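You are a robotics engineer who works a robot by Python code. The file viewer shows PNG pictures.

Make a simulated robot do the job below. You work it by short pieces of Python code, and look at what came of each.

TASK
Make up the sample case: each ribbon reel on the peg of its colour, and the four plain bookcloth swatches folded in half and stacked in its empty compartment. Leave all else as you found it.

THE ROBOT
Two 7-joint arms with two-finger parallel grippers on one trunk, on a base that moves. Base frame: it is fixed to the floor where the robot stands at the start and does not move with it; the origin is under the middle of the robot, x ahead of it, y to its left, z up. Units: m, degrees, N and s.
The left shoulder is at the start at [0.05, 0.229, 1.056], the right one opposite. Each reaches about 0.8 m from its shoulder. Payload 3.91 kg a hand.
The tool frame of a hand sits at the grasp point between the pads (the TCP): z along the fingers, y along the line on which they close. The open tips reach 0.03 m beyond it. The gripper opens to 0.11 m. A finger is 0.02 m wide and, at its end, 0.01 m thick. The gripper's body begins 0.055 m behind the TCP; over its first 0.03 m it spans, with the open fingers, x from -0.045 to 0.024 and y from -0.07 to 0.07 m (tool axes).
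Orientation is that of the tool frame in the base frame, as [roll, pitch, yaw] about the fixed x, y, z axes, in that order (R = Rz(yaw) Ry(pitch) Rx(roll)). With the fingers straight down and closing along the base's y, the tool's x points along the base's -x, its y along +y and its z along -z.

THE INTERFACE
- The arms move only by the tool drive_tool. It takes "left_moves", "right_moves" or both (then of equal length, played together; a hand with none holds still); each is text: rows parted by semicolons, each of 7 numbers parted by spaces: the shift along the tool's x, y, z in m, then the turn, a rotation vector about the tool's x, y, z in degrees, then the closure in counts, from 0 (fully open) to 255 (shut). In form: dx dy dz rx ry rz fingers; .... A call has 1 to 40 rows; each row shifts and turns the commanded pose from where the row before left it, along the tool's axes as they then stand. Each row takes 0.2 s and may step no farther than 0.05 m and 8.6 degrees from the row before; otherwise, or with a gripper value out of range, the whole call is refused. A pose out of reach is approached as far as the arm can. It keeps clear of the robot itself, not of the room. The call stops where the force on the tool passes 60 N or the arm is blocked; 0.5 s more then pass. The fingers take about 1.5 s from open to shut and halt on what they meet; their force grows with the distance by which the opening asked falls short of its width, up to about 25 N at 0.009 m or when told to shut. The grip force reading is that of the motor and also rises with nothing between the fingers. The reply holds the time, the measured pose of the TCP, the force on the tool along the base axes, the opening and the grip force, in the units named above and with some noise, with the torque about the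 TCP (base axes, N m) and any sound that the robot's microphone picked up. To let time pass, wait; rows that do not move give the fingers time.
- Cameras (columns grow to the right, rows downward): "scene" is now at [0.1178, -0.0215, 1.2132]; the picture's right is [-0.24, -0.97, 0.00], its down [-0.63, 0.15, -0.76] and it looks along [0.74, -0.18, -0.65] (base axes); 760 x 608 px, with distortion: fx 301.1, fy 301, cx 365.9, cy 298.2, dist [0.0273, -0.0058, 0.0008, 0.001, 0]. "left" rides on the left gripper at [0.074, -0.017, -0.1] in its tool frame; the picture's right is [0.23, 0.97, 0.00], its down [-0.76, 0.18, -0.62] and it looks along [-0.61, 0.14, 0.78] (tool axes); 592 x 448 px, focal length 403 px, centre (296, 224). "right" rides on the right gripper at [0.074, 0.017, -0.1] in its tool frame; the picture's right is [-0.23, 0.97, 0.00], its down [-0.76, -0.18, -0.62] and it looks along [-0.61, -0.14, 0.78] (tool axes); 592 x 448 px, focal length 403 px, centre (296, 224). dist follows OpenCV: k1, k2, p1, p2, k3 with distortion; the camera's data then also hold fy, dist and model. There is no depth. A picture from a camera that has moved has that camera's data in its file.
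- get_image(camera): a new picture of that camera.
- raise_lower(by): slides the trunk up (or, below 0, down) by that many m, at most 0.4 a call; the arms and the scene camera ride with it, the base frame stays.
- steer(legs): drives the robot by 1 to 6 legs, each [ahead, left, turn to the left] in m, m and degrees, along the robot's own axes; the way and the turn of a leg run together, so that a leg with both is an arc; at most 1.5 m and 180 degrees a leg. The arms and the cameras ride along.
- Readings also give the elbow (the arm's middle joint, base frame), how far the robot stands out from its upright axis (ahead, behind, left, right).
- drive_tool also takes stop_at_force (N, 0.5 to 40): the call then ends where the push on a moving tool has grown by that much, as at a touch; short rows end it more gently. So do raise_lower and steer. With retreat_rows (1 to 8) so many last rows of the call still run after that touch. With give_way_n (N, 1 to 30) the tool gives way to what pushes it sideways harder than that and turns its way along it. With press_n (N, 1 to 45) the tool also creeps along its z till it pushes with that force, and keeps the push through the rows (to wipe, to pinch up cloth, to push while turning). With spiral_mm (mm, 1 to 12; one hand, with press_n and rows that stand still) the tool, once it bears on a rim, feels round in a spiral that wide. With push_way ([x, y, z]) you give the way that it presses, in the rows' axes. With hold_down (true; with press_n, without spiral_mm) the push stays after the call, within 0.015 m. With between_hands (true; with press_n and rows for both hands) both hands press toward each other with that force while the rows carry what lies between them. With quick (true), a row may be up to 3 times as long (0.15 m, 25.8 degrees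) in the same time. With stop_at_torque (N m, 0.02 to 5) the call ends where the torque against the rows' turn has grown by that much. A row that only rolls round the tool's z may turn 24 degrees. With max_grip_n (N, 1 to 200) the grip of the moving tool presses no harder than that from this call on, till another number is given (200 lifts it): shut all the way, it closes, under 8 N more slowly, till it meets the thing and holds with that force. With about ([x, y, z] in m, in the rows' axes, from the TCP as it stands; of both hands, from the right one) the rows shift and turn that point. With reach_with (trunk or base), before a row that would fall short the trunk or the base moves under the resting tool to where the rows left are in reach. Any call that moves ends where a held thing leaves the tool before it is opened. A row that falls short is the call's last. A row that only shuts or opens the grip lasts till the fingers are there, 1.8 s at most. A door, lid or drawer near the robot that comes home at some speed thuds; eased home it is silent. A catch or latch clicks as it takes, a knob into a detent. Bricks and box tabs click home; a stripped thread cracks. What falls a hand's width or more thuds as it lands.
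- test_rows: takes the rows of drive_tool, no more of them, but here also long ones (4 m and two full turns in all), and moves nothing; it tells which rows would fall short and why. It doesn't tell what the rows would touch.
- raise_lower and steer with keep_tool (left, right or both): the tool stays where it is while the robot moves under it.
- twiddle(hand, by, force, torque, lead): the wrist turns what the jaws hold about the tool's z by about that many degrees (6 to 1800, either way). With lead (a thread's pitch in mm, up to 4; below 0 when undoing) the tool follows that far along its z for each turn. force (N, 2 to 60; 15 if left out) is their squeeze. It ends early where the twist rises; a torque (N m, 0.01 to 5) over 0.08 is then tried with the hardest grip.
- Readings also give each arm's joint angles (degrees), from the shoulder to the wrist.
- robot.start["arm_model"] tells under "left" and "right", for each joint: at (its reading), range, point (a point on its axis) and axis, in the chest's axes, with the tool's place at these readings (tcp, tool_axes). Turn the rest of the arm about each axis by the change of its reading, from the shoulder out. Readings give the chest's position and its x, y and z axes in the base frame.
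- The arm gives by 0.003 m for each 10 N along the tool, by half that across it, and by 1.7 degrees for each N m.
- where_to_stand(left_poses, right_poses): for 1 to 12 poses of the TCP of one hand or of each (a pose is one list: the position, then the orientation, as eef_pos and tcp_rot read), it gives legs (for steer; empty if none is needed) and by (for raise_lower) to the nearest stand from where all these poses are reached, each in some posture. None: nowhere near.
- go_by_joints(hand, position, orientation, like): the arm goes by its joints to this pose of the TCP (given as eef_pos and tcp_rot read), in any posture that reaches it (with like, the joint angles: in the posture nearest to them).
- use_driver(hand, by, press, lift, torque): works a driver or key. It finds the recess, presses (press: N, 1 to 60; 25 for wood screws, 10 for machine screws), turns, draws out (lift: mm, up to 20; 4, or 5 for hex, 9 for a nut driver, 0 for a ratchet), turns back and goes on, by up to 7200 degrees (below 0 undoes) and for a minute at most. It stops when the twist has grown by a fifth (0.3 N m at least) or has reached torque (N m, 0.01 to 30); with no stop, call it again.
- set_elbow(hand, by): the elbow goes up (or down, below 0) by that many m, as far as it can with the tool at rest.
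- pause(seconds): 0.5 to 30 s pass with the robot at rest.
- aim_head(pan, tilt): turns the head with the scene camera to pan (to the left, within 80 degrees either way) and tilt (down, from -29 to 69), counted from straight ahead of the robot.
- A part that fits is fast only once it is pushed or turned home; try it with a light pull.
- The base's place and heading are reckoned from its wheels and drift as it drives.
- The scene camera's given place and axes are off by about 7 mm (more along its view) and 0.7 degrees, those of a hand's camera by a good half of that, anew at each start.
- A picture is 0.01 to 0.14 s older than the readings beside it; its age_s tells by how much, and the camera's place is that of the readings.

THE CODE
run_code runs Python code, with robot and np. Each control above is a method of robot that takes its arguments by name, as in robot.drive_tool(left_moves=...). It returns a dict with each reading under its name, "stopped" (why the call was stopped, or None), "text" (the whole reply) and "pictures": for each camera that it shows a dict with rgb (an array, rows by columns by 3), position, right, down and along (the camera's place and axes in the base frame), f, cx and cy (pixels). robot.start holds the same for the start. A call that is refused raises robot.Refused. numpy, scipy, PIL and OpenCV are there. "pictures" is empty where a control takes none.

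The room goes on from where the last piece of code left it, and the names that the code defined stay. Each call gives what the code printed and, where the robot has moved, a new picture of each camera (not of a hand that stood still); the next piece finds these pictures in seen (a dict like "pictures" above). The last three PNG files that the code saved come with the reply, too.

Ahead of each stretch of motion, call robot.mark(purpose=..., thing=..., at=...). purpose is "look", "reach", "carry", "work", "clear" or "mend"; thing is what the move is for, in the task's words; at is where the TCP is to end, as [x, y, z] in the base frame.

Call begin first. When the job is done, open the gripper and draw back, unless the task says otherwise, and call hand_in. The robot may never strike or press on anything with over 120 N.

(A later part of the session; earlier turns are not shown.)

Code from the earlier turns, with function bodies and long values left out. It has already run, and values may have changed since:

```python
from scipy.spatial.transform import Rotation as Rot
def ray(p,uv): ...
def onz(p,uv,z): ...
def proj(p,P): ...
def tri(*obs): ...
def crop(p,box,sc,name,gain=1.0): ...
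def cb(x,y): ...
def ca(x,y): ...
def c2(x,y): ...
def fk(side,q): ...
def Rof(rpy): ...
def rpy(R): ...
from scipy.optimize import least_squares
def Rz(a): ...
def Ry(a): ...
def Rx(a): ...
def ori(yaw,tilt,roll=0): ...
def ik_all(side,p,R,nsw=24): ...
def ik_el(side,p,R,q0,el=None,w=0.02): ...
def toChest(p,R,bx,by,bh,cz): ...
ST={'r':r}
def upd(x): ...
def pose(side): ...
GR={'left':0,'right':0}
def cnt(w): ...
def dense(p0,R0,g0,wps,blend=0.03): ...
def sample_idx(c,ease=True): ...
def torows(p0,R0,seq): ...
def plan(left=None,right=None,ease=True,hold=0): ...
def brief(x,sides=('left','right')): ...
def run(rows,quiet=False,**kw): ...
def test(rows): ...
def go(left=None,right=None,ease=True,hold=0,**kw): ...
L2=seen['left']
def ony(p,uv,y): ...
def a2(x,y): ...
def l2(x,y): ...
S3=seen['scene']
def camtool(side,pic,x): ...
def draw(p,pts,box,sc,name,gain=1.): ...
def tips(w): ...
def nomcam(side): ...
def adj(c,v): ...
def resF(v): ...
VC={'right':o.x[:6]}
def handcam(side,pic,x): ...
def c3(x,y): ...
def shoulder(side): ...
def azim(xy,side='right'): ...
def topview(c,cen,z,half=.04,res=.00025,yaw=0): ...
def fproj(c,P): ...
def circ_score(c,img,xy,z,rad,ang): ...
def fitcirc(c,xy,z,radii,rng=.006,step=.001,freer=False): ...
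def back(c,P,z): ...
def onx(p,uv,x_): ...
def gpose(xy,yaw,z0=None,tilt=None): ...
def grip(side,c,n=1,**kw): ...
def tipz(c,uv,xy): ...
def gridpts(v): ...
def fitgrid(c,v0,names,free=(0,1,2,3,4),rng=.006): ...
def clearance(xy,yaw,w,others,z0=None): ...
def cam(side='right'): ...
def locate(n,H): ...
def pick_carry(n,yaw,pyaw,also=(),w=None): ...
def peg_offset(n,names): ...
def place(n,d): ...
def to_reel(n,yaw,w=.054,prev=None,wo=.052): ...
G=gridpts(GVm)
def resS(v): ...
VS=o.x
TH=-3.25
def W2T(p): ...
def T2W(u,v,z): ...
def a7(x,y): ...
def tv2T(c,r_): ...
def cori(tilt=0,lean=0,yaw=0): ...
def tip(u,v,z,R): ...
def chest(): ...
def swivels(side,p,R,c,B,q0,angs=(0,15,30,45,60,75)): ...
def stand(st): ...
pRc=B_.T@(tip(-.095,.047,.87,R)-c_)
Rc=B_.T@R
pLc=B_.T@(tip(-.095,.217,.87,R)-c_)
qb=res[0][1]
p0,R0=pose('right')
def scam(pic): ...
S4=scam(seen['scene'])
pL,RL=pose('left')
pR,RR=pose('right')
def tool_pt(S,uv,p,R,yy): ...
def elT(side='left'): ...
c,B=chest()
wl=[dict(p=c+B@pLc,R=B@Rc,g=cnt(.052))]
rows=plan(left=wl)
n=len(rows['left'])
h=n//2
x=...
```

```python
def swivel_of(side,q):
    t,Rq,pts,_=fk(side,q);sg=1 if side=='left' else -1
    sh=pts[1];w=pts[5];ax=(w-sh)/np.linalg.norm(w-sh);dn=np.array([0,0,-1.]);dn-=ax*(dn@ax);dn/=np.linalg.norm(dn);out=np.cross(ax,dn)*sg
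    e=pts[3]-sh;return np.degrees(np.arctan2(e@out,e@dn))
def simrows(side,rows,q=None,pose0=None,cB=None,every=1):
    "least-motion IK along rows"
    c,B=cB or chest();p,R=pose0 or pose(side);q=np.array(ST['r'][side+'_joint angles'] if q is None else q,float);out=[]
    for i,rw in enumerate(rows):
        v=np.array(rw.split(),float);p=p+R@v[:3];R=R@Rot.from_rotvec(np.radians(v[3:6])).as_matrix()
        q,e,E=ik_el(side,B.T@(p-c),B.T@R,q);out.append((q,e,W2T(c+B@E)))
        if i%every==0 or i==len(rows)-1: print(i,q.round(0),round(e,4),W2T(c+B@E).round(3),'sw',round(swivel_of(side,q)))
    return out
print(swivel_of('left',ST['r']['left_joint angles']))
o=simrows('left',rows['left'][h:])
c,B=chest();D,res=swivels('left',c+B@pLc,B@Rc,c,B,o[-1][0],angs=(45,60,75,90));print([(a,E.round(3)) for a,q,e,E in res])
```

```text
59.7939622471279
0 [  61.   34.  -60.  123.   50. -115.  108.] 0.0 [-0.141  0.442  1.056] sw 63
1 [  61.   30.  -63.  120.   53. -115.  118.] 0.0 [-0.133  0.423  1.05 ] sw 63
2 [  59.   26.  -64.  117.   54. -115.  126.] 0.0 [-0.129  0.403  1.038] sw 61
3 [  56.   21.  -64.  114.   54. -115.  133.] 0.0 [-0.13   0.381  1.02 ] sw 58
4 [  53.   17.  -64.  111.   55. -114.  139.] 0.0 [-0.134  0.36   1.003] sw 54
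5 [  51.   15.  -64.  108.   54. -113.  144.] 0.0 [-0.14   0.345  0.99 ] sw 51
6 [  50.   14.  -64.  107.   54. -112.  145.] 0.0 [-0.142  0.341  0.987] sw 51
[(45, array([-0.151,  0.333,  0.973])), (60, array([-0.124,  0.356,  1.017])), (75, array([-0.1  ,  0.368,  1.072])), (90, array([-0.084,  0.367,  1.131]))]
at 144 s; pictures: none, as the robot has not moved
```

```python
x=run({'left':rows['left'][h:]});print(elT())
c,B=chest();e=Rz(22.3)@(elT()-W2T(c))+W2T(c);print('elbow after turn',e)
if e[1]<.455 and not x['stopped']:
    x=upd(robot.steer(legs=[[0,0.003,22.3]]));brief(x);print(elT(),W2T(x['left_eef_pos']),W2T(x['right_eef_pos']))
    x=upd(robot.aim_head(pan=0,tilt=50))
```

```text
t 146.3 stopped None chest [0.2716, 0.2819, 1.1768] base [0.2719, 0.2825, -3.6]
  left [0.641, 0.2733, 0.8999] [179.9, -0.1, -115.7] F [3.1, 0.7, 2.4] w 0.0538 gf 0.0 el [0.606, 0.567, 1.0359] q [61.1, 17.9, -75.5, 107.2, 64.9, -101.9, 151.0]
  extra: ["left joints allow a turn about the tool's z of: [330.0, -30.0]"]
[-0.1147  0.3611  1.0359]
elbow after turn [-0.2536  0.4589  1.0359]
at 146 s; pictures: scene, left
```

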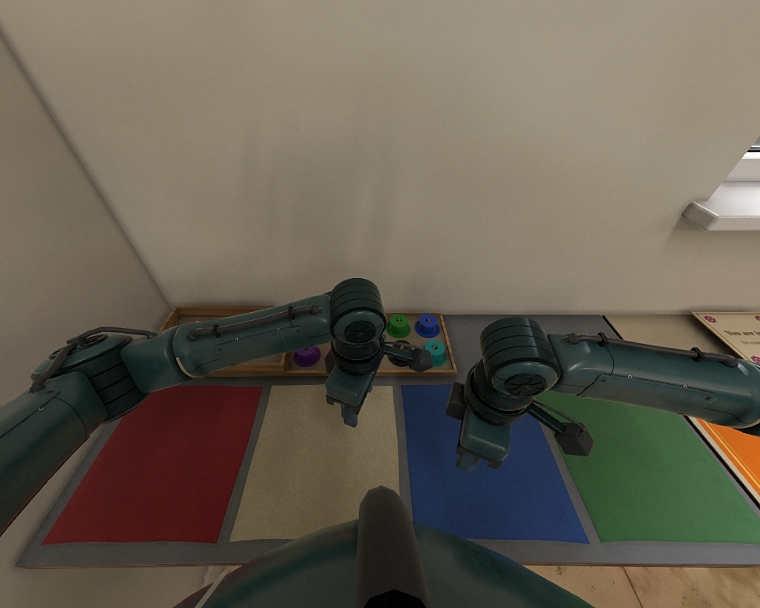

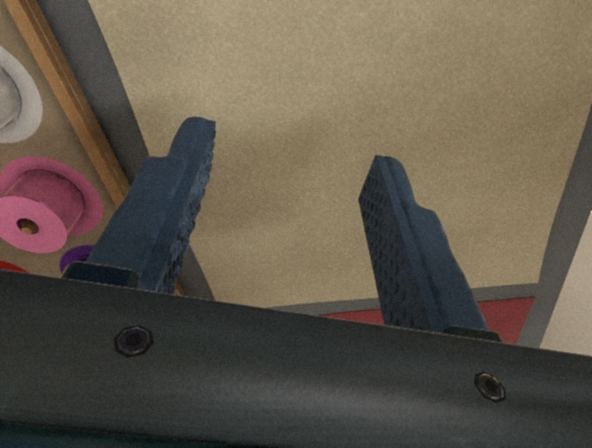

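```python
for q in [[67.2,54.8,-49.4,127.8,-87,115.2,-111.4],[74.5,59.3,-67,104.2,-95.2,101.1,63],[60.7,69.5,-75.4,116.1,-133.2,65.9,62.5],[54.5,65.7,-77.6,110.2,-140.6,59.7,65.4],[68.5,34.1,-78.3,87.8,-131.1,66.3,48.9],[64.5,31.3,-79.7,82.6,-134.8,61.4,49.3],[58.5,70.9,-71.6,91.7,-123.8,54.9,48],[69.3,13.9,-79.5,74.9,-133.4,66.2,46.8],[64.3,53.9,-67.2,54.2,-117,53.8,27.8],[69.5,3.9,-79.4,66.2,-132.8,64.5,41],[73.8,-9.5,-84.9,48.4,-124.2,57.4,33.1],[68.1,59.2,-79.1,72.7,-117.3,52.3,37.6],[71.1,-4.1,-87.4,73.7,-138.1,72.6,63.9],[66.6,53.3,-83.2,110.2,-135.7,67.2,63.6],[69.8,19.1,-85.7,95,-138.3,74.9,66],[69.5,31.2,-85,102.7,-136.3,72.4,64]]: print(round(swivel_of('right',q),1),end=' ')
print()
for q in [[80.8,14.3,-60.7,83.5,77.2,-115.1,63.6],[65.1,68.4,-49,123.6,53.9,-77,49.8],[37.7,24.4,1.2,123.6,25.7,-108.7,13],[57.7,36.5,-52.5,124.8,45,-115.5,94.8],[61.1,17.9,-75.5,107.2,64.9,-101.9,151]]: print(round(swivel_of('left',q),1),end=' ')
print()
def elbow_geo(side,p,R,c,B,a):
    sg=1 if side=='left' else -1;sh=c+B@[.05,.229*sg,0];w=p-.19*R[:,2];D=np.linalg.norm(w-sh);ax=(w-sh)/D
    dn=np.array([0,0,-1.]);dn-=ax*(dn@ax);dn/=np.linalg.norm(dn);out=np.cross(ax,dn)*sg
    a1=(.3106**2-.3007**2+D*D)/(2*D);rad=np.sqrt(max(.3106**2-a1*a1,0))
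    return D,W2T(sh+ax*a1+rad*(np.cos(np.radians(a))*dn+np.sin(np.radians(a))*out))
for st in[(-.432,.058,22,1.178),(-.432,.03,28,1.178),(-.432,.0,33,1.178),(-.41,.0,30,1.178),(-.41,-.03,35,1.178),(-.41,-.03,35,1.14),(-.41,-.05,40,1.14)]:
    c_,B_=stand(st);print(st)
    for nm,u,z,t,vc in(('cream',-.095,.778,0,.132),('far',.185,.92,35,.3815),('near',.10,.80,35,.3815),('red',-.095,.778,0,.393),('redup',-.03,.96,30,.39)):
        R=cori(t);Dr,_=elbow_geo('right',tip(u,vc-.085,z,R),R,c_,B_,60)
        E=[elbow_geo('left',tip(u,vc+.085,z,R),R,c_,B_,a) for a in(20,40,65)]
        print('   %-6s DR %.3f DL %.3f'%(nm,Dr,E[0][0]),[round(e[1][1],3) for e in E])
```

```text
68.0 77.9 88.8 90.5 78.2 78.1 91.2 73.6 81.8 71.3 76.3 90.1 75.5 85.8 77.6 80.0 
63.4 73.3 18.6 59.8 65.1 
(-0.432, 0.058, 22, 1.178)
   cream  DR 0.328 DL 0.423 [np.float64(0.342), np.float64(0.404), np.float64(0.455)]
   far    DR 0.567 DL 0.565 [np.float64(0.413), np.float64(0.447), np.float64(0.478)]
   near   DR 0.548 DL 0.519 [np.float64(0.41), np.float64(0.459), np.float64(0.506)]
   red    DR 0.521 DL 0.458 [np.float64(0.415), np.float64(0.475), np.float64(0.535)]
   redup  DR 0.470 DL 0.381 [np.float64(0.449), np.float64(0.513), np.float64(0.571)]
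(-0.432, 0.03, 28, 1.178)
   cream  DR 0.324 DL 0.441 [np.float64(0.316), np.float64(0.378), np.float64(0.43)]
   far    DR 0.565 DL 0.598 [np.float64(0.38), np.float64(0.399), np.float64(0.415)]
   near   DR 0.549 DL 0.551 [np.float64(0.386), np.float64(0.426), np.float64(0.464)]
   red    DR 0.525 DL 0.492 [np.float64(0.394), np.float64(0.447), np.float64(0.5)]
   redup  DR 0.476 DL 0.419 [np.float64(0.427), np.float64(0.485), np.float64(0.538)]
(-0.432, 0.0, 33, 1.178)
   cream  DR 0.326 DL 0.457 [np.float64(0.288), np.float64(0.349), np.float64(0.402)]
   far    DR 0.569 DL 0.629 [np.float64(0.345), np.float64(0.345), np.float64(0.345)]
   near   DR 0.556 DL 0.582 [np.float64(0.36), np.float64(0.388), np.float64(0.414)]
   red    DR 0.534 DL 0.525 [np.float64(0.371), np.float64(0.416), np.float64(0.46)]
   redup  DR 0.487 DL 0.455 [np.float64(0.402), np.float64(0.454), np.float64(0.501)]
(-0.41, 0.0, 30, 1.178)
   cream  DR 0.325 DL 0.426 [np.float64(0.296), np.float64(0.362), np.float64(0.419)]
   far    DR 0.569 DL 0.597 [np.float64(0.364), np.float64(0.382), np.float64(0.399)]
   near   DR 0.558 DL 0.553 [np.float64(0.366), np.float64(0.405), np.float64(0.443)]
   red    DR 0.537 DL 0.496 [np.float64(0.371), np.float64(0.422), np.float64(0.474)]
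   redup  DR 0.492 DL 0.425 [np.float64(0.406), np.float64(0.461), np.float64(0.51)]
(-0.41, -0.03, 35, 1.178)
   cream  DR 0.329 DL 0.445 [np.float64(0.268), np.float64(0.332), np.float64(0.389)]
   far    DR 0.574 DL 0.630 [np.float64(0.329), np.float64(0.329), np.float64(0.329)]
   near   DR 0.565 DL 0.585 [np.float64(0.341), np.float64(0.366), np.float64(0.391)]
   red    DR 0.547 DL 0.531 [np.float64(0.349), np.float64(0.391), np.float64(0.434)]
   redup  DR 0.504 DL 0.463 [np.float64(0.381), np.float64(0.429), np.float64(0.473)]
(-0.41, -0.03, 35, 1.14)
   cream  DR 0.310 DL 0.431 [np.float64(0.271), np.float64(0.337), np.float64(0.396)]
   far    DR 0.570 DL 0.627 [np.float64(0.329), np.float64(0.329), np.float64(0.329)]
   near   DR 0.553 DL 0.574 [np.float64(0.346), np.float64(0.376), np.float64(0.405)]
   red    DR 0.536 DL 0.519 [np.float64(0.356), np.float64(0.4), np.float64(0.443)]
   redup  DR 0.504 DL 0.462 [np.float64(0.391), np.float64(0.437), np.float64(0.478)]
(-0.41, -0.05, 40, 1.14)
   cream  DR 0.308 DL 0.451 [np.float64(0.25), np.float64(0.313), np.float64(0.37)]
   far    DR 0.567 DL 0.656 [np.float64(0.314), np.float64(0.314), np.float64(0.314)]
   near   DR 0.552 DL 0.603 [np.float64(0.322), np.float64(0.336), np.float64(0.35)]
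   red    DR 0.537 DL 0.550 [np.float64(0.338), np.float64(0.373), np.float64(0.409)]
   redup  DR 0.506 DL 0.494 [np.float64(0.37), np.float64(0.411), np.float64(0.446)]
at 146 s; pictures: none, as the robot has not moved
```

```python
def baseT():
    b=ST['r']['robot x, y, heading'];t=W2T([b[0],b[1],0]);return t[0],t[1],b[2]-TH
def leg_to(u,v,h):
    u0,v0,h0=baseT();dh=h-h0;d=Rz(-(h0+dh/2))@[u-u0,v-v0,0];k=1 if abs(dh)<1e-3 else np.radians(dh/2)/np.sin(np.radians(dh/2))
    return [float(d[0]*k),float(d[1]*k),float(dh)]
def status():
    x=ST['r'];print('base',np.round(baseT(),3),'cz',x['chest position'][2])
    for k in('left','right'):
        p,R=pose(k);print('  ',k,'tip',W2T(p+.03*R[:,2]),'elbow',elT(k).round(3),'sw',round(swivel_of(k,x[k+'_joint angles'])),'F',x[k+'_ft_force'],'w',x[k+'_gripper_width'],'gf',x[k+'_gripper_force'])
lg=leg_to(-.415,0,30);print(lg)
robot.mark(purpose="reach",thing="cream bookcloth swatch",at=[float(a) for a in tip(-.095,.217,.778,cori())])
x=upd(robot.steer(legs=[lg]));brief(x);status()
x=upd(robot.aim_head(pan=-3,tilt=50))
```

```text
[0.0016741112381592857, -0.06124918211678993, 30.35]
t 148.3 stopped None chest [0.2852, 0.2239, 1.177] base [0.2857, 0.2244, 26.0]
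  left [0.6094, 0.4009, 0.8995] [-180.0, -0.1, -85.8] F [2.5, 2.0, 1.9] w 0.0538 gf 0.0 el [0.432, 0.6381, 1.0358] q [61.1, 17.9, -75.6, 107.2, 64.8, -101.9, 150.9]
  right [0.6222, 0.2312, 0.9003] [180.0, 0.1, -85.5] F [0.3, -1.2, -0.6] w 0.052 gf 0.0 el [0.7049, -0.057, 1.0669] q [60.5, 46.0, -78.6, 132.4, 68.1, -95.7, 15.0]
base [-0.415  0.001 29.25 ] cz 1.177
   left tip [-0.1018  0.1954  0.8695] elbow [-0.292  0.422  1.036] sw 65 F [2.5, 2.0, 1.9] w 0.0538 gf 0.0
   right tip [-0.0795  0.0268  0.8703] elbow [ 0.019 -0.256  1.067] sw 76 F [0.3, -1.2, -0.6] w 0.052 gf 0.0
at 149 s; pictures: scene, right, left
```

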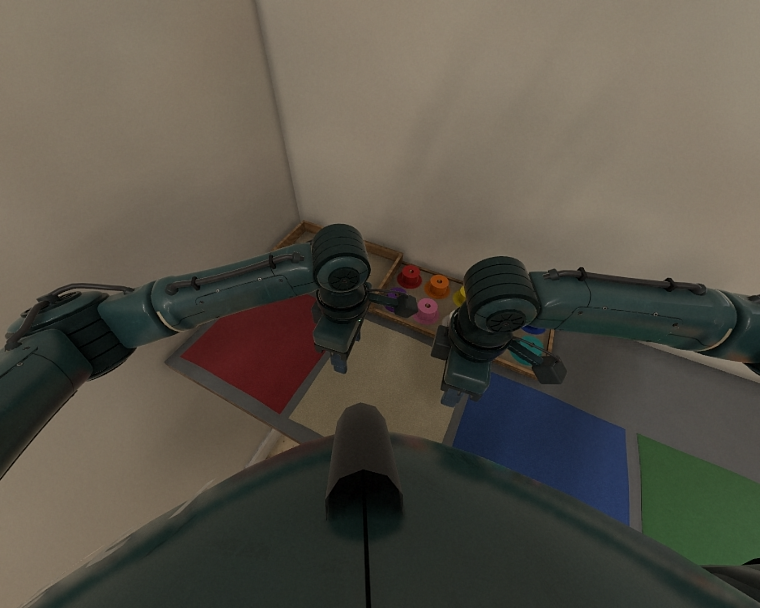

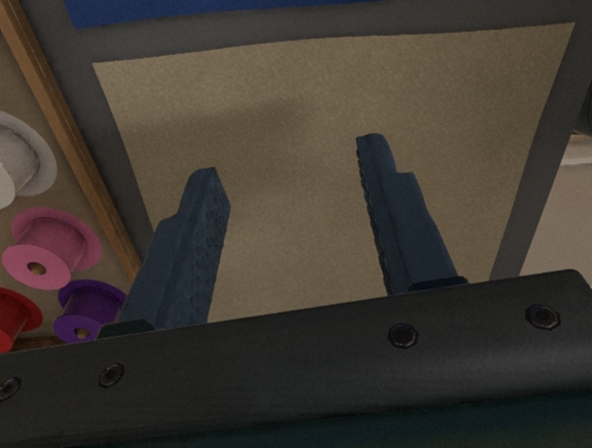

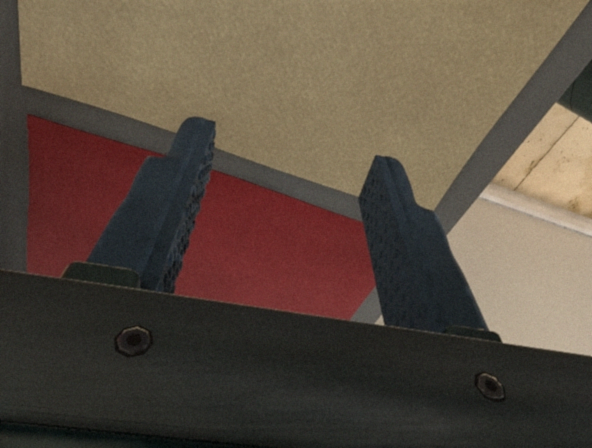

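```python
L7=seen['left'];R7=seen['right'];S7=scam(seen['scene']);x7=ST['r']
A=np.vstack([L2['rgb'][85:225,90:490],L7['rgb'][85:225,90:490]])
crop(A,(0,0,400,280),4,'a.png',1.6)
HR=handcam('right',R7,x7)
print('right: FR',W2T(onz(HR,(92.5,63),.779)),'NR',W2T(onz(HR,(574.5,22.5),.779)),'blue FL',W2T(onz(HR,(76,28),.779)))
print('pink hole',W2T(onz(HR,(37,269),.8135)),W2T(np.r_[G['pink'],0]))
```

```text
right: FR [0.0251 0.0038 0.779 ] NR [-0.2254  0.0062  0.779 ] blue FL [ 0.0265 -0.0136  0.779 ]
pink hole [0.0961 0.1184 0.8135] [0.0996 0.1211 0.    ]
at 149 s; pictures: a.png
```

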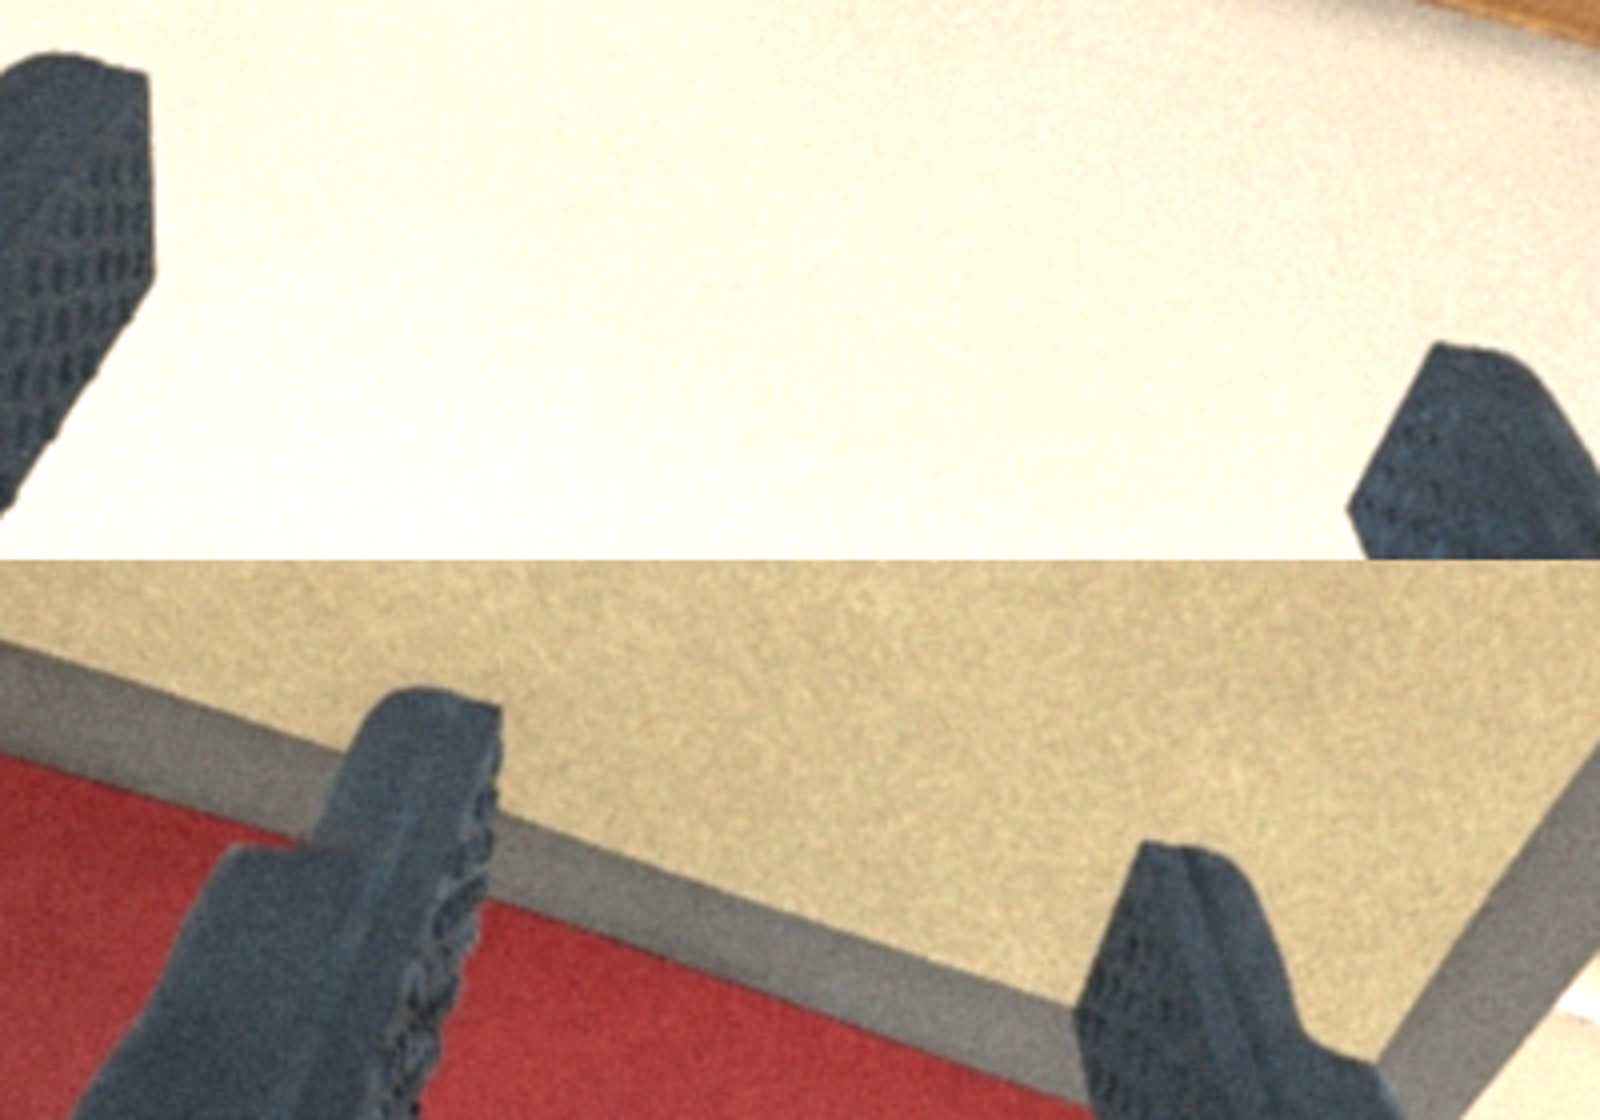

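```python
f4=lambda x_,y_,k:(90+x_/4-.375,85+(y_-560*k)/4-.375)
obsL=[(.1099,-1,1,f4(148,73,0)),(.1099,-1,-1,f4(156,280,0)),(.1099,1,1,f4(1437,341,0)),(.1099,1,-1,f4(1346,508,0)),(.0538,-1,1,f4(502,706,1)),(.0538,1,1,f4(1143,839,1)),(.0538,1,-1,f4(1073,1018,1))]
def resL(v):
    c=adj(nomcam('left'),v)
    return np.concatenate([(proj(c,[sx*.0095,sy*(w/2+.0005),.0302])-uv)/.7 for w,sy,sx,uv in obsL]+[v[:3]/.003,v[3:6]/.005])
o=least_squares(resL,np.zeros(6));print(o.x,o.fun.round(1));VC['left']=o.x
HL=handcam('left',L7,x7)
print('left: FL',W2T(onz(HL,(22,84),.779)),'NL',W2T(onz(HL,(423,222),.779)),'near edge',W2T(onz(HL,(588,0),.779)),W2T(onz(HL,(437,206),.779)),'far edge',W2T(onz(HL,(17,0),.779)))
print('red FR',W2T(onz(HL,(28,115),.779)))
```

```text
[-0.0042  0.0022  0.0062 -0.0039 -0.0001  0.0035] [ 0.3 -0.3 -0.2  0.   0.4  0.4  0.8  0.3  0.8  0.2 -1.2  0.2 -1.  -0.9 -1.4  0.7  2.1 -0.8 -0.   0.7]
left: FL [0.0315 0.249  0.779 ] NL [-0.2184  0.2562  0.779 ] near edge [-0.2205  0.1131  0.779 ] [-0.2199  0.2413  0.779 ] far edge [0.0319 0.2069 0.779 ]
red FR [0.0292 0.2666 0.779 ]
at 149 s; pictures: none, as the robot has not moved
```

```python
R=cori()
PL=(-.094,.2135);PR=(-.0995,.0445)
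rows=plan(left=[dict(p=tip(*PL,.82,R),R=R,v=.03,b=.015),dict(p=tip(*PL,.785,R),v=.015)],right=[dict(p=tip(*PR,.82,R),R=R,v=.03,b=.015),dict(p=tip(*PR,.785,R),v=.015)])
test(rows)
robot.mark(purpose="reach",thing="cream bookcloth swatch",at=[float(a) for a in tip(*PL,.778,R)])
x=run(rows,quiet=True);print(x['stopped']);status()
x=run({k:['0 0 0 0 0 0 %d'%GR[k]]*4 for k in('left','right')},press_n=6);status()
```

```text
7 rows: every row is in reach
None
base [-0.415  0.001 29.35 ] cz 1.177
   left tip [-0.094   0.2137  0.7847] elbow [-0.312  0.42   1.009] sw 67 F [2.1, 1.9, 2.2] w 0.0538 gf 0.1
   right tip [-0.0999  0.0447  0.7854] elbow [ 0.003 -0.238  1.021] sw 73 F [0.4, -1.3, -0.5] w 0.052 gf 0.0
t 152.3 stopped None chest [0.2849, 0.2234, 1.1771] base [0.2858, 0.2243, 26.1]
  left [0.6183, 0.4185, 0.8126] [-180.0, -0.1, -93.0] F [2.7, 2.2, 4.5] w 0.0513 gf 1.4 el [0.4112, 0.637, 1.008] q [55.0, 19.6, -81.1, 98.4, 57.1, -90.9, 136.6]
  right [0.603, 0.2502, 0.8109] [179.8, 0.0, -93.0] F [1.3, -2.5, 7.0] w 0.052 gf 0.0 el [0.6871, -0.038, 1.0189] q [50.6, 40.0, -85.8, 123.6, 53.5, -88.6, 22.2]
  extra: ['left_mean force: [2.37, 1.98, 3.01]', 'right_mean force: [1.02, -1.89, 3.22]', "left joints allow a turn about the tool's z of: [320.0, -70.0]", "right joints allow a turn about the tool's z of: [180.0, -220.0]"]
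base [-0.415  0.001 29.35 ] cz 1.1771
   left tip [-0.094   0.2135  0.7826] elbow [-0.313  0.42   1.008] sw 67 F [2.7, 2.2, 4.5] w 0.0513 gf 1.4
   right tip [-0.0998  0.0446  0.7809] elbow [ 0.001 -0.238  1.019] sw 73 F [1.3, -2.5, 7.0] w 0.052 gf 0.0
at 152 s; pictures: scene, right, left
```

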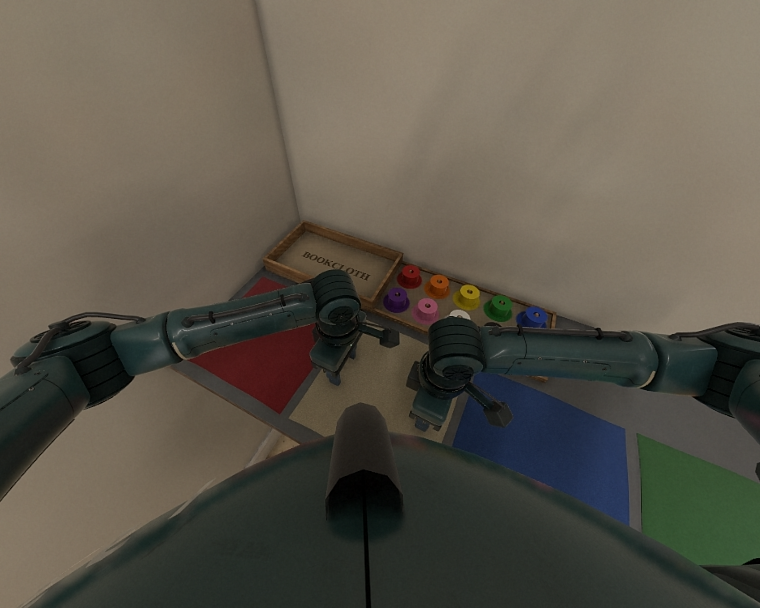

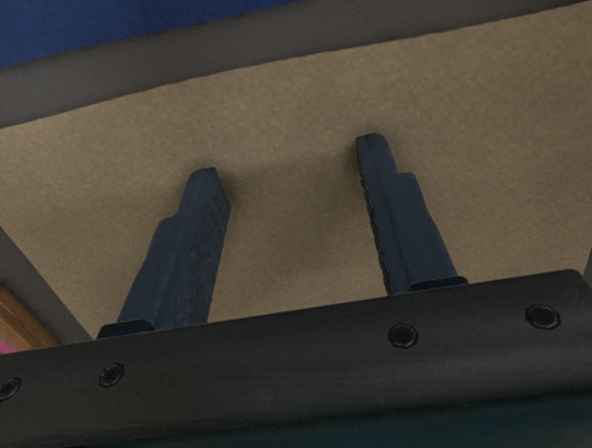

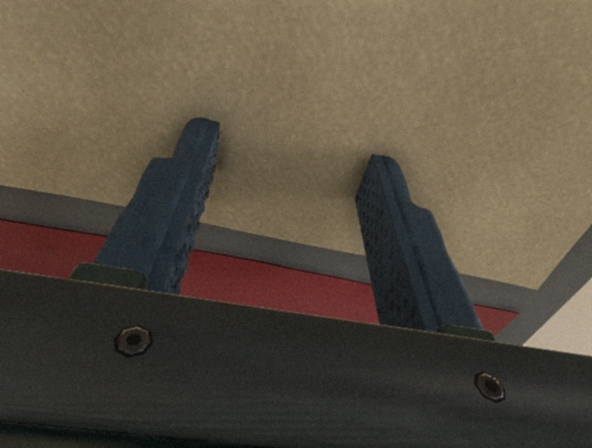

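```python
robot.mark(purpose="work",thing="cream bookcloth swatch",at=[float(a) for a in pose('left')[0]])
x=run({k:['0 0 0 0 0 0 %d'%GR[k]]*3+['0 0 0 0 0 0 255'] for k in('left','right')},press_n=7);status()
```

```text
t 158.1 stopped None chest [0.284, 0.2233, 1.1769] base [0.2858, 0.2243, 26.1]
  left [0.6161, 0.4179, 0.8126] [179.9, -0.1, -93.3] F [-0.8, 1.3, 6.9] w 0.0025 gf 4.3 el [0.4112, 0.637, 1.008] q [54.8, 19.6, -81.1, 98.7, 57.2, -91.1, 136.5]
  right [0.6022, 0.2507, 0.811] [179.8, 0.1, -93.0] F [-1.2, -1.2, 6.7] w 0.0087 gf 25.6 el [0.6871, -0.038, 1.0189] q [50.5, 39.9, -85.7, 123.6, 53.3, -88.7, 22.3]
  extra: ['left_mean force: [-0.38, 1.38, 6.88]', 'right_mean force: [-0.5, -1.41, 6.87]', "left joints allow a turn about the tool's z of: [320.0, -70.0]", "right joints allow a turn about the tool's z of: [180.0, -220.0]"]
base [-0.415  0.001 29.35 ] cz 1.1769
   left tip [-0.0962  0.2127  0.7826] elbow [-0.313  0.42   1.008] sw 67 F [-0.8, 1.3, 6.9] w 0.0025 gf 4.3
   right tip [-0.1006  0.0451  0.781 ] elbow [ 0.001 -0.238  1.019] sw 73 F [-1.2, -1.2, 6.7] w 0.0087 gf 25.6
at 158 s; pictures: scene, right, left
```

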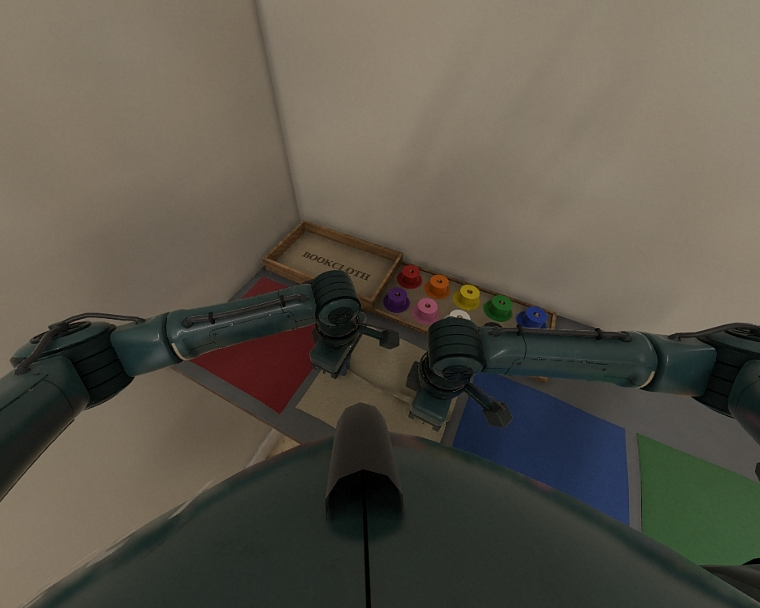

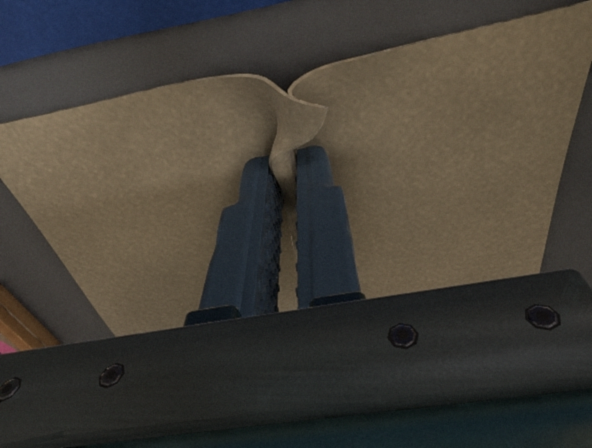

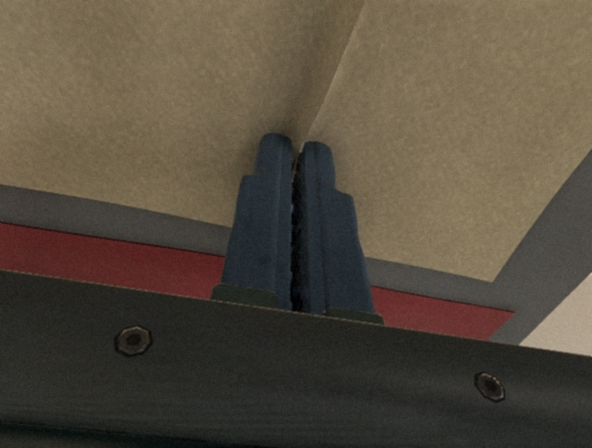

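```python
crop(seen['left'],(180,0,420,240),4.5,'a.png',1.8)
crop(seen['right'],(170,30,410,270),4.5,'b.png',1.8)
crop(seen['scene'],(270,290,490,460),6,'c.png',1.9)
HL=handcam('left',seen['left'],ST['r']);HR=handcam('right',seen['right'],ST['r'])
print('NL now',W2T(onz(HL,(495,280),.781)),'near edge',W2T(onz(HL,(590,148),.781)))
print('right near edge',W2T(onz(HR,(541,270),.781)),W2T(onz(HR,(591,20),.781)),'far edge',W2T(onz(HR,(112,335),.781)),W2T(onz(HR,(2,180),.781)))
```

```text
NL now [-0.1985  0.2519  0.781 ] near edge [-0.1962  0.185   0.781 ]
right near edge [-0.202   0.1207  0.781 ] [-0.2008  0.013   0.781 ] far edge [0.0138 0.1211 0.781 ] [0.0066 0.0233 0.781 ]
at 158 s; pictures: a.png, b.png, c.png
```

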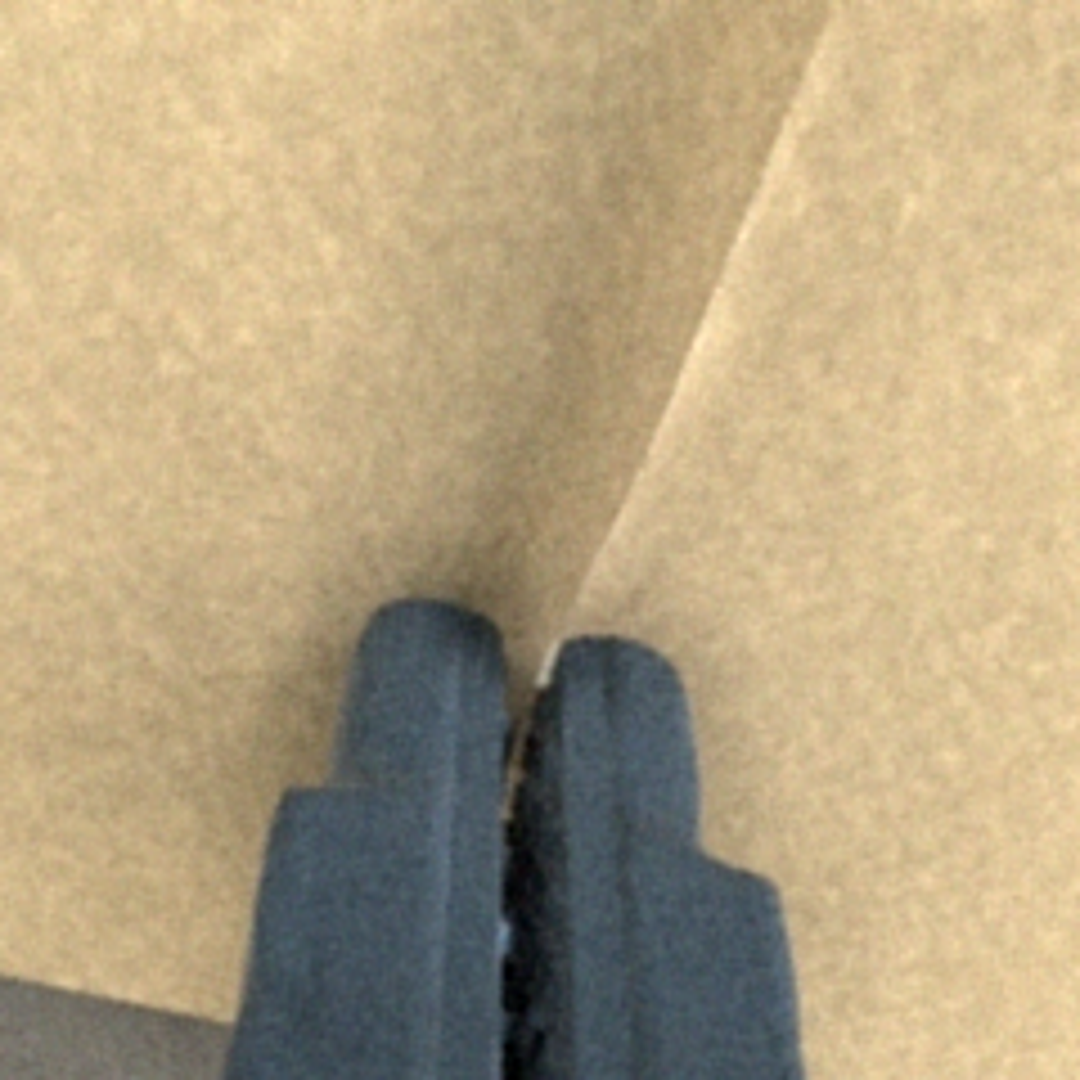

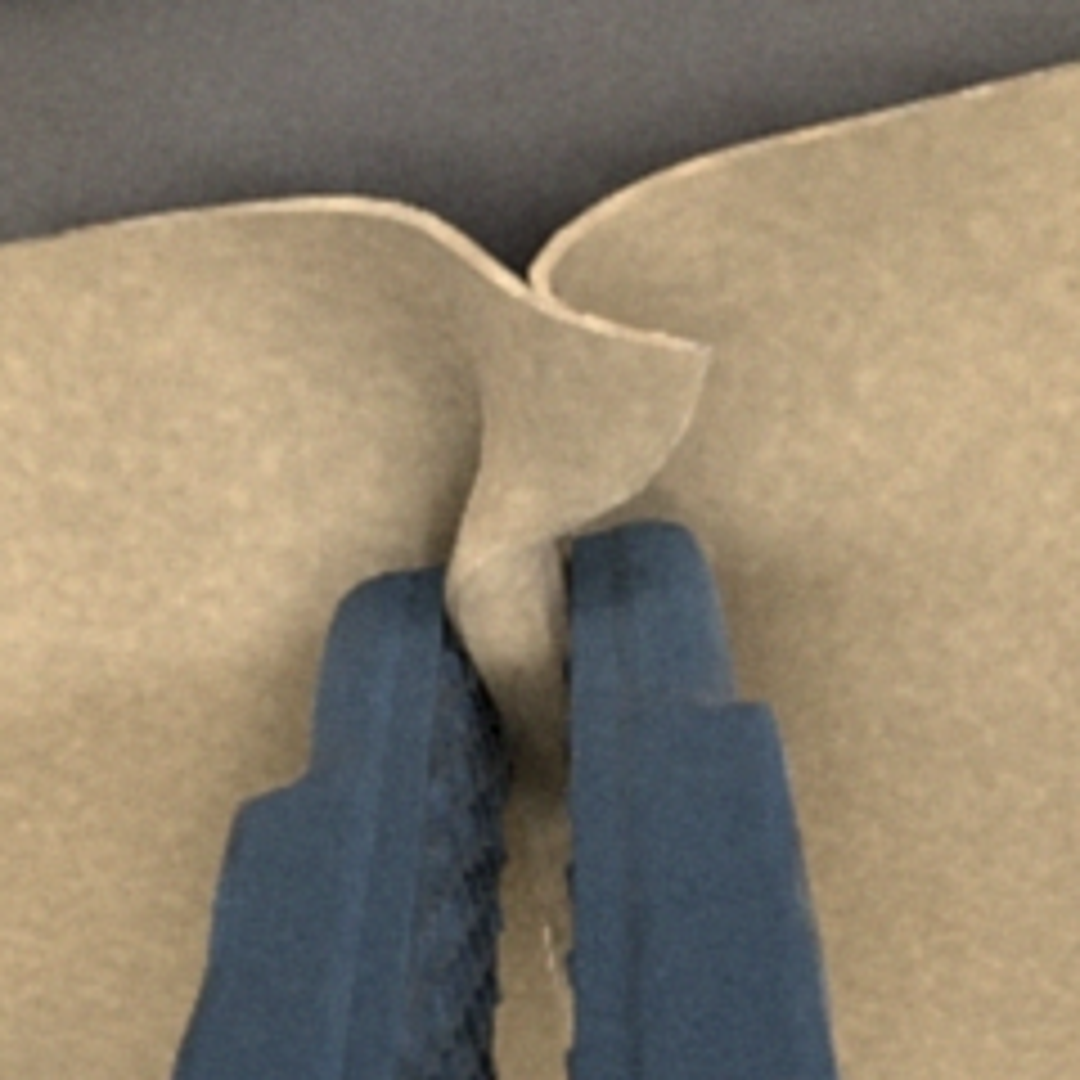

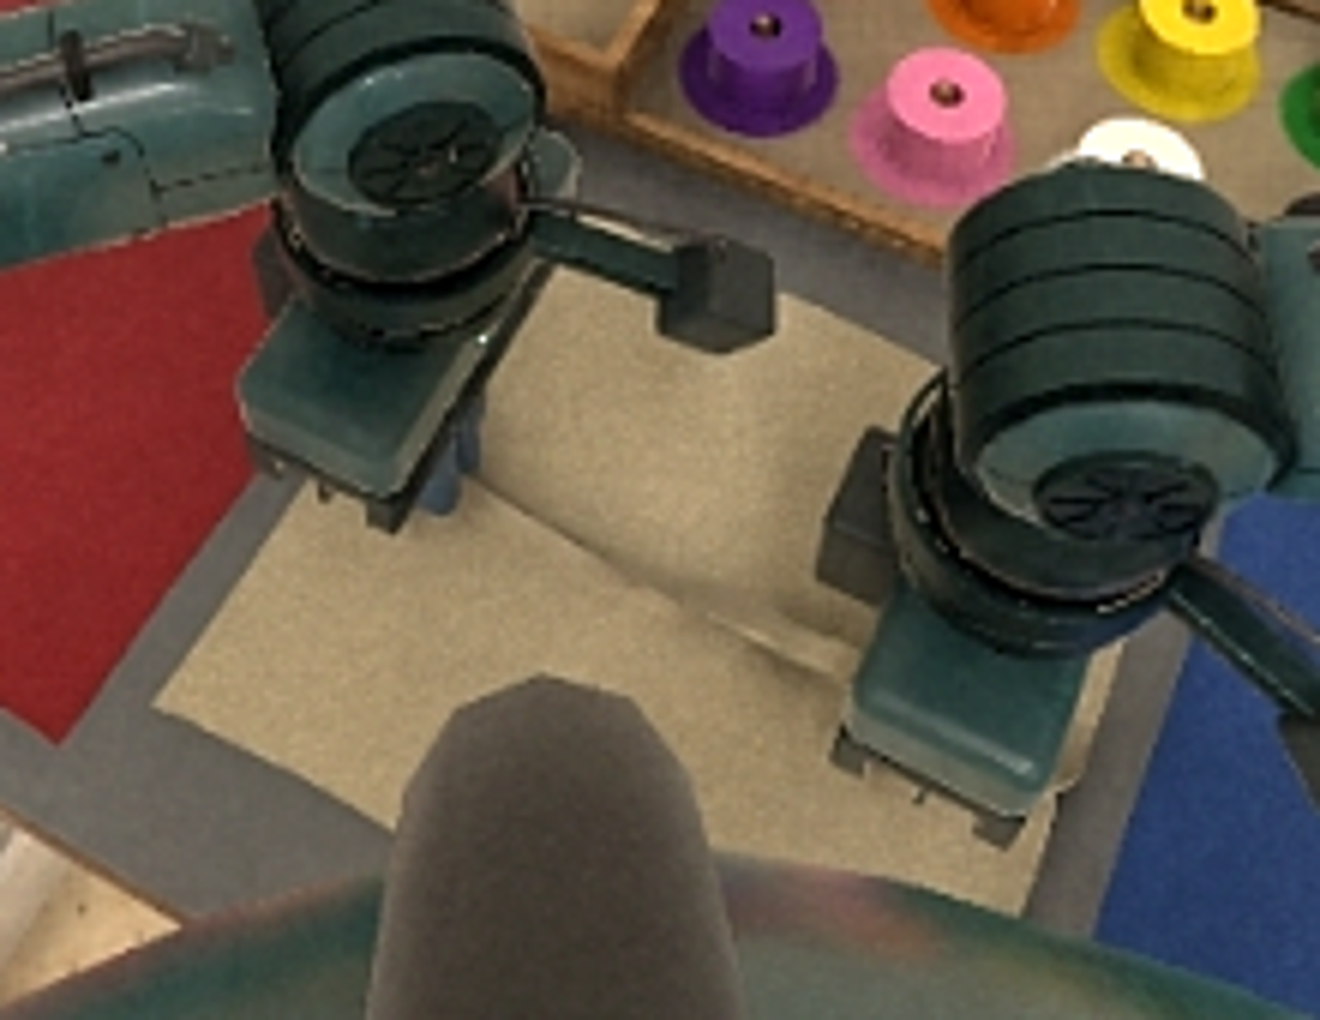

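```python
S8=scam(seen['scene'])
c6=lambda x_,y_:(270+x_/6-.42,290+y_/6-.42)
for nm,uv in dict(NL=(152,708),FL=(556,268),far1=(785,292),far2=(940,368),redNR=(58,746),crease1=(480,480),crease2=(630,583),crease3=(830,670)).items(): print(nm,W2T(onz(S8,c6(*uv),.780)))
for uv in[(302,148),(330,75),(364,2)]: print('crease',W2T(onz(HL,uv,.783)))
g=robot.get_image(camera='left');print(g['text'][:900])
tv=topview(S8,T2W(-.095,.13,0)[:2],.78,half=.17,res=.0004,yaw=TH);crop(tv,(0,0,850,850),1,'a.png',1.8)
```

```text
NL [-0.2002  0.2574  0.78  ]
FL [-0.0091  0.2206  0.78  ]
far1 [0.018  0.1446 0.78  ]
far2 [0.0137 0.0864 0.78  ]
redNR [-0.2216  0.2756  0.78  ]
crease1 [-0.0923  0.2055  0.78  ]
crease2 [-0.1018  0.1471  0.78  ]
crease3 [-0.0993  0.0816  0.78  ]
crease [-0.0984  0.2061  0.783 ]
crease [-0.101   0.1804  0.783 ]
crease [-0.1046  0.1594  0.783 ]
taken
at 158 s; pictures: a.png
```

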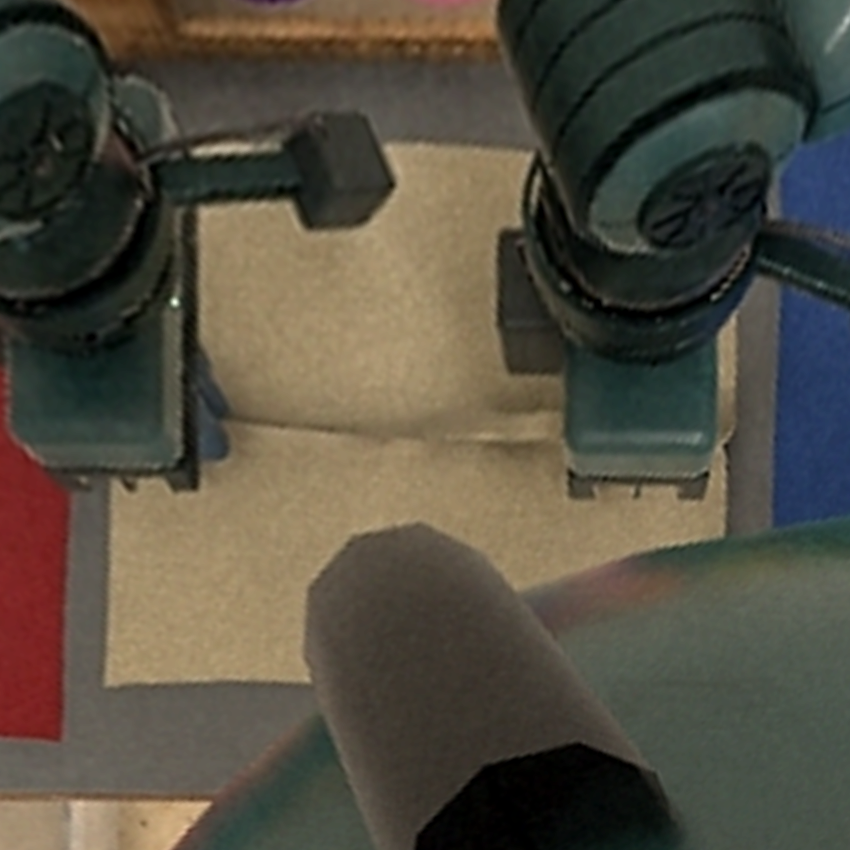

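```python
p,R=pose('left')
robot.mark(purpose="work",thing="cream bookcloth swatch",at=[float(a) for a in p+[0,0,.015]])
x=go(left=[dict(p=p+[0,0,.017],v=.009)]);status()
crop(cam('left'),(150,0,450,300),3.6,'a.png',1.8)
```

```text
t 159.0 stopped None chest [0.2844, 0.2234, 1.1768] base [0.2858, 0.2243, 26.1]
  left [0.6175, 0.4181, 0.8271] [-179.9, 0.0, -93.2] F [2.1, 1.4, 2.1] w 0.0023 gf 3.2 el [0.4131, 0.638, 1.0118] q [55.8, 19.7, -80.0, 100.1, 58.1, -92.9, 137.1]
  extra: ["left joints allow a turn about the tool's z of: [320.0, -60.0]"]
base [-0.415  0.001 29.35 ] cz 1.1768
   left tip [-0.0947  0.2131  0.7971] elbow [-0.311  0.421  1.012] sw 66 F [2.1, 1.4, 2.1] w 0.0023 gf 3.2
   right tip [-0.1005  0.0451  0.781 ] elbow [ 0.001 -0.238  1.019] sw 73 F [-1.7, -1.7, 6.9] w 0.0087 gf 24.9
at 159 s; pictures: scene, left, a.png
```

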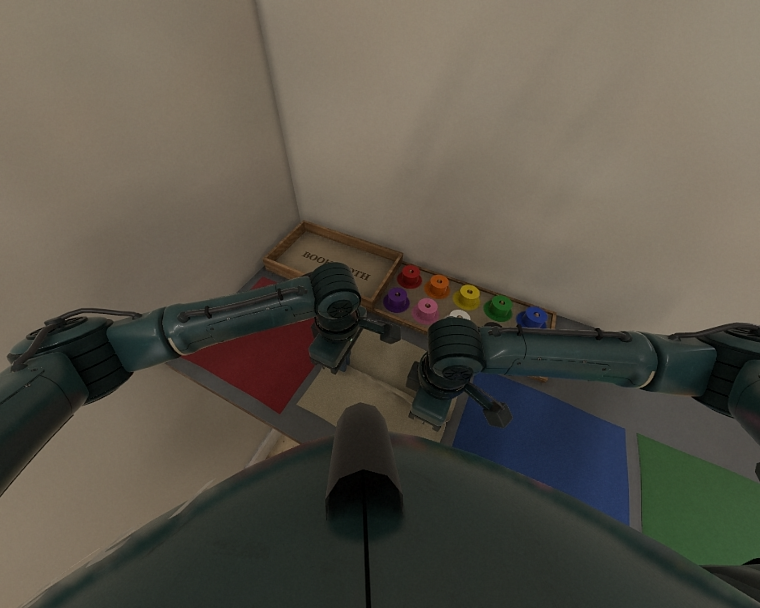

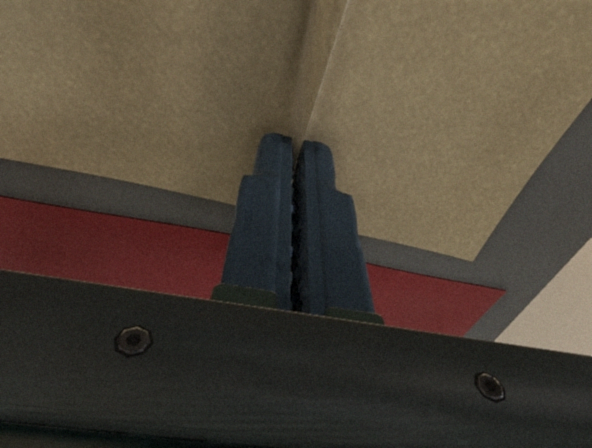

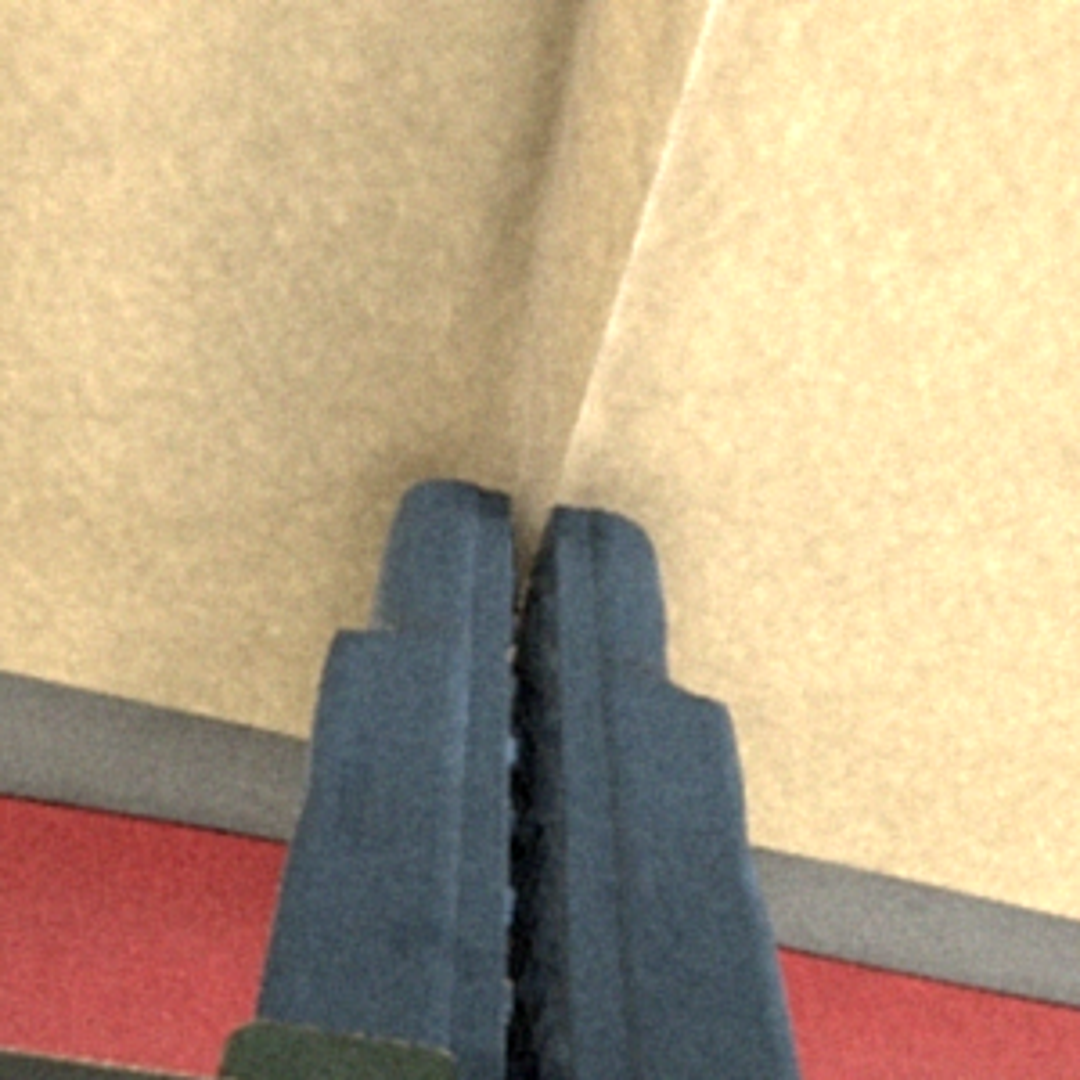

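```python
HL2=cam('left')
print('NL now',W2T(onz(HL2,(473,261),.781)),'near edge',W2T(onz(HL2,(590,100),.781)),'red NR',W2T(onz(HL2,(505,290),.781)),'before',W2T(onz(HL,(516,311),.781)))
for uv in[(3,158),(120,181),(230,202),(362,235),(420,249)]: print('left edge',W2T(onz(HL2,uv,.781)))
for uv in[(3,186),(120,203),(222,225),(365,258),(430,269)]: print('left edge before',W2T(onz(HL,uv,.781)))
S9=scam(seen['scene'])
crop(np.hstack([S8['rgb'][330:440,285:435],S9['rgb'][330:440,285:435]]),(0,0,300,110),5.3,'a.png',2.0)
```

```text
NL now [-0.1931  0.2549  0.781 ] near edge [-0.1948  0.1733  0.781 ] red NR [-0.2191  0.2699  0.781 ] before [-0.2196  0.2692  0.781 ]
left edge [0.014  0.2454 0.781 ]
left edge [-0.0303  0.2461  0.781 ]
left edge [-0.0754  0.2465  0.781 ]
left edge [-0.136   0.2514  0.781 ]
left edge [-0.1652  0.2534  0.781 ]
left edge before [0.005  0.2466 0.781 ]
left edge before [-0.0366  0.2451  0.781 ]
left edge before [-0.0756  0.2473  0.781 ]
left edge before [-0.1371  0.2519  0.781 ]
left edge before [-0.167   0.2519  0.781 ]
at 159 s; pictures: a.png
```

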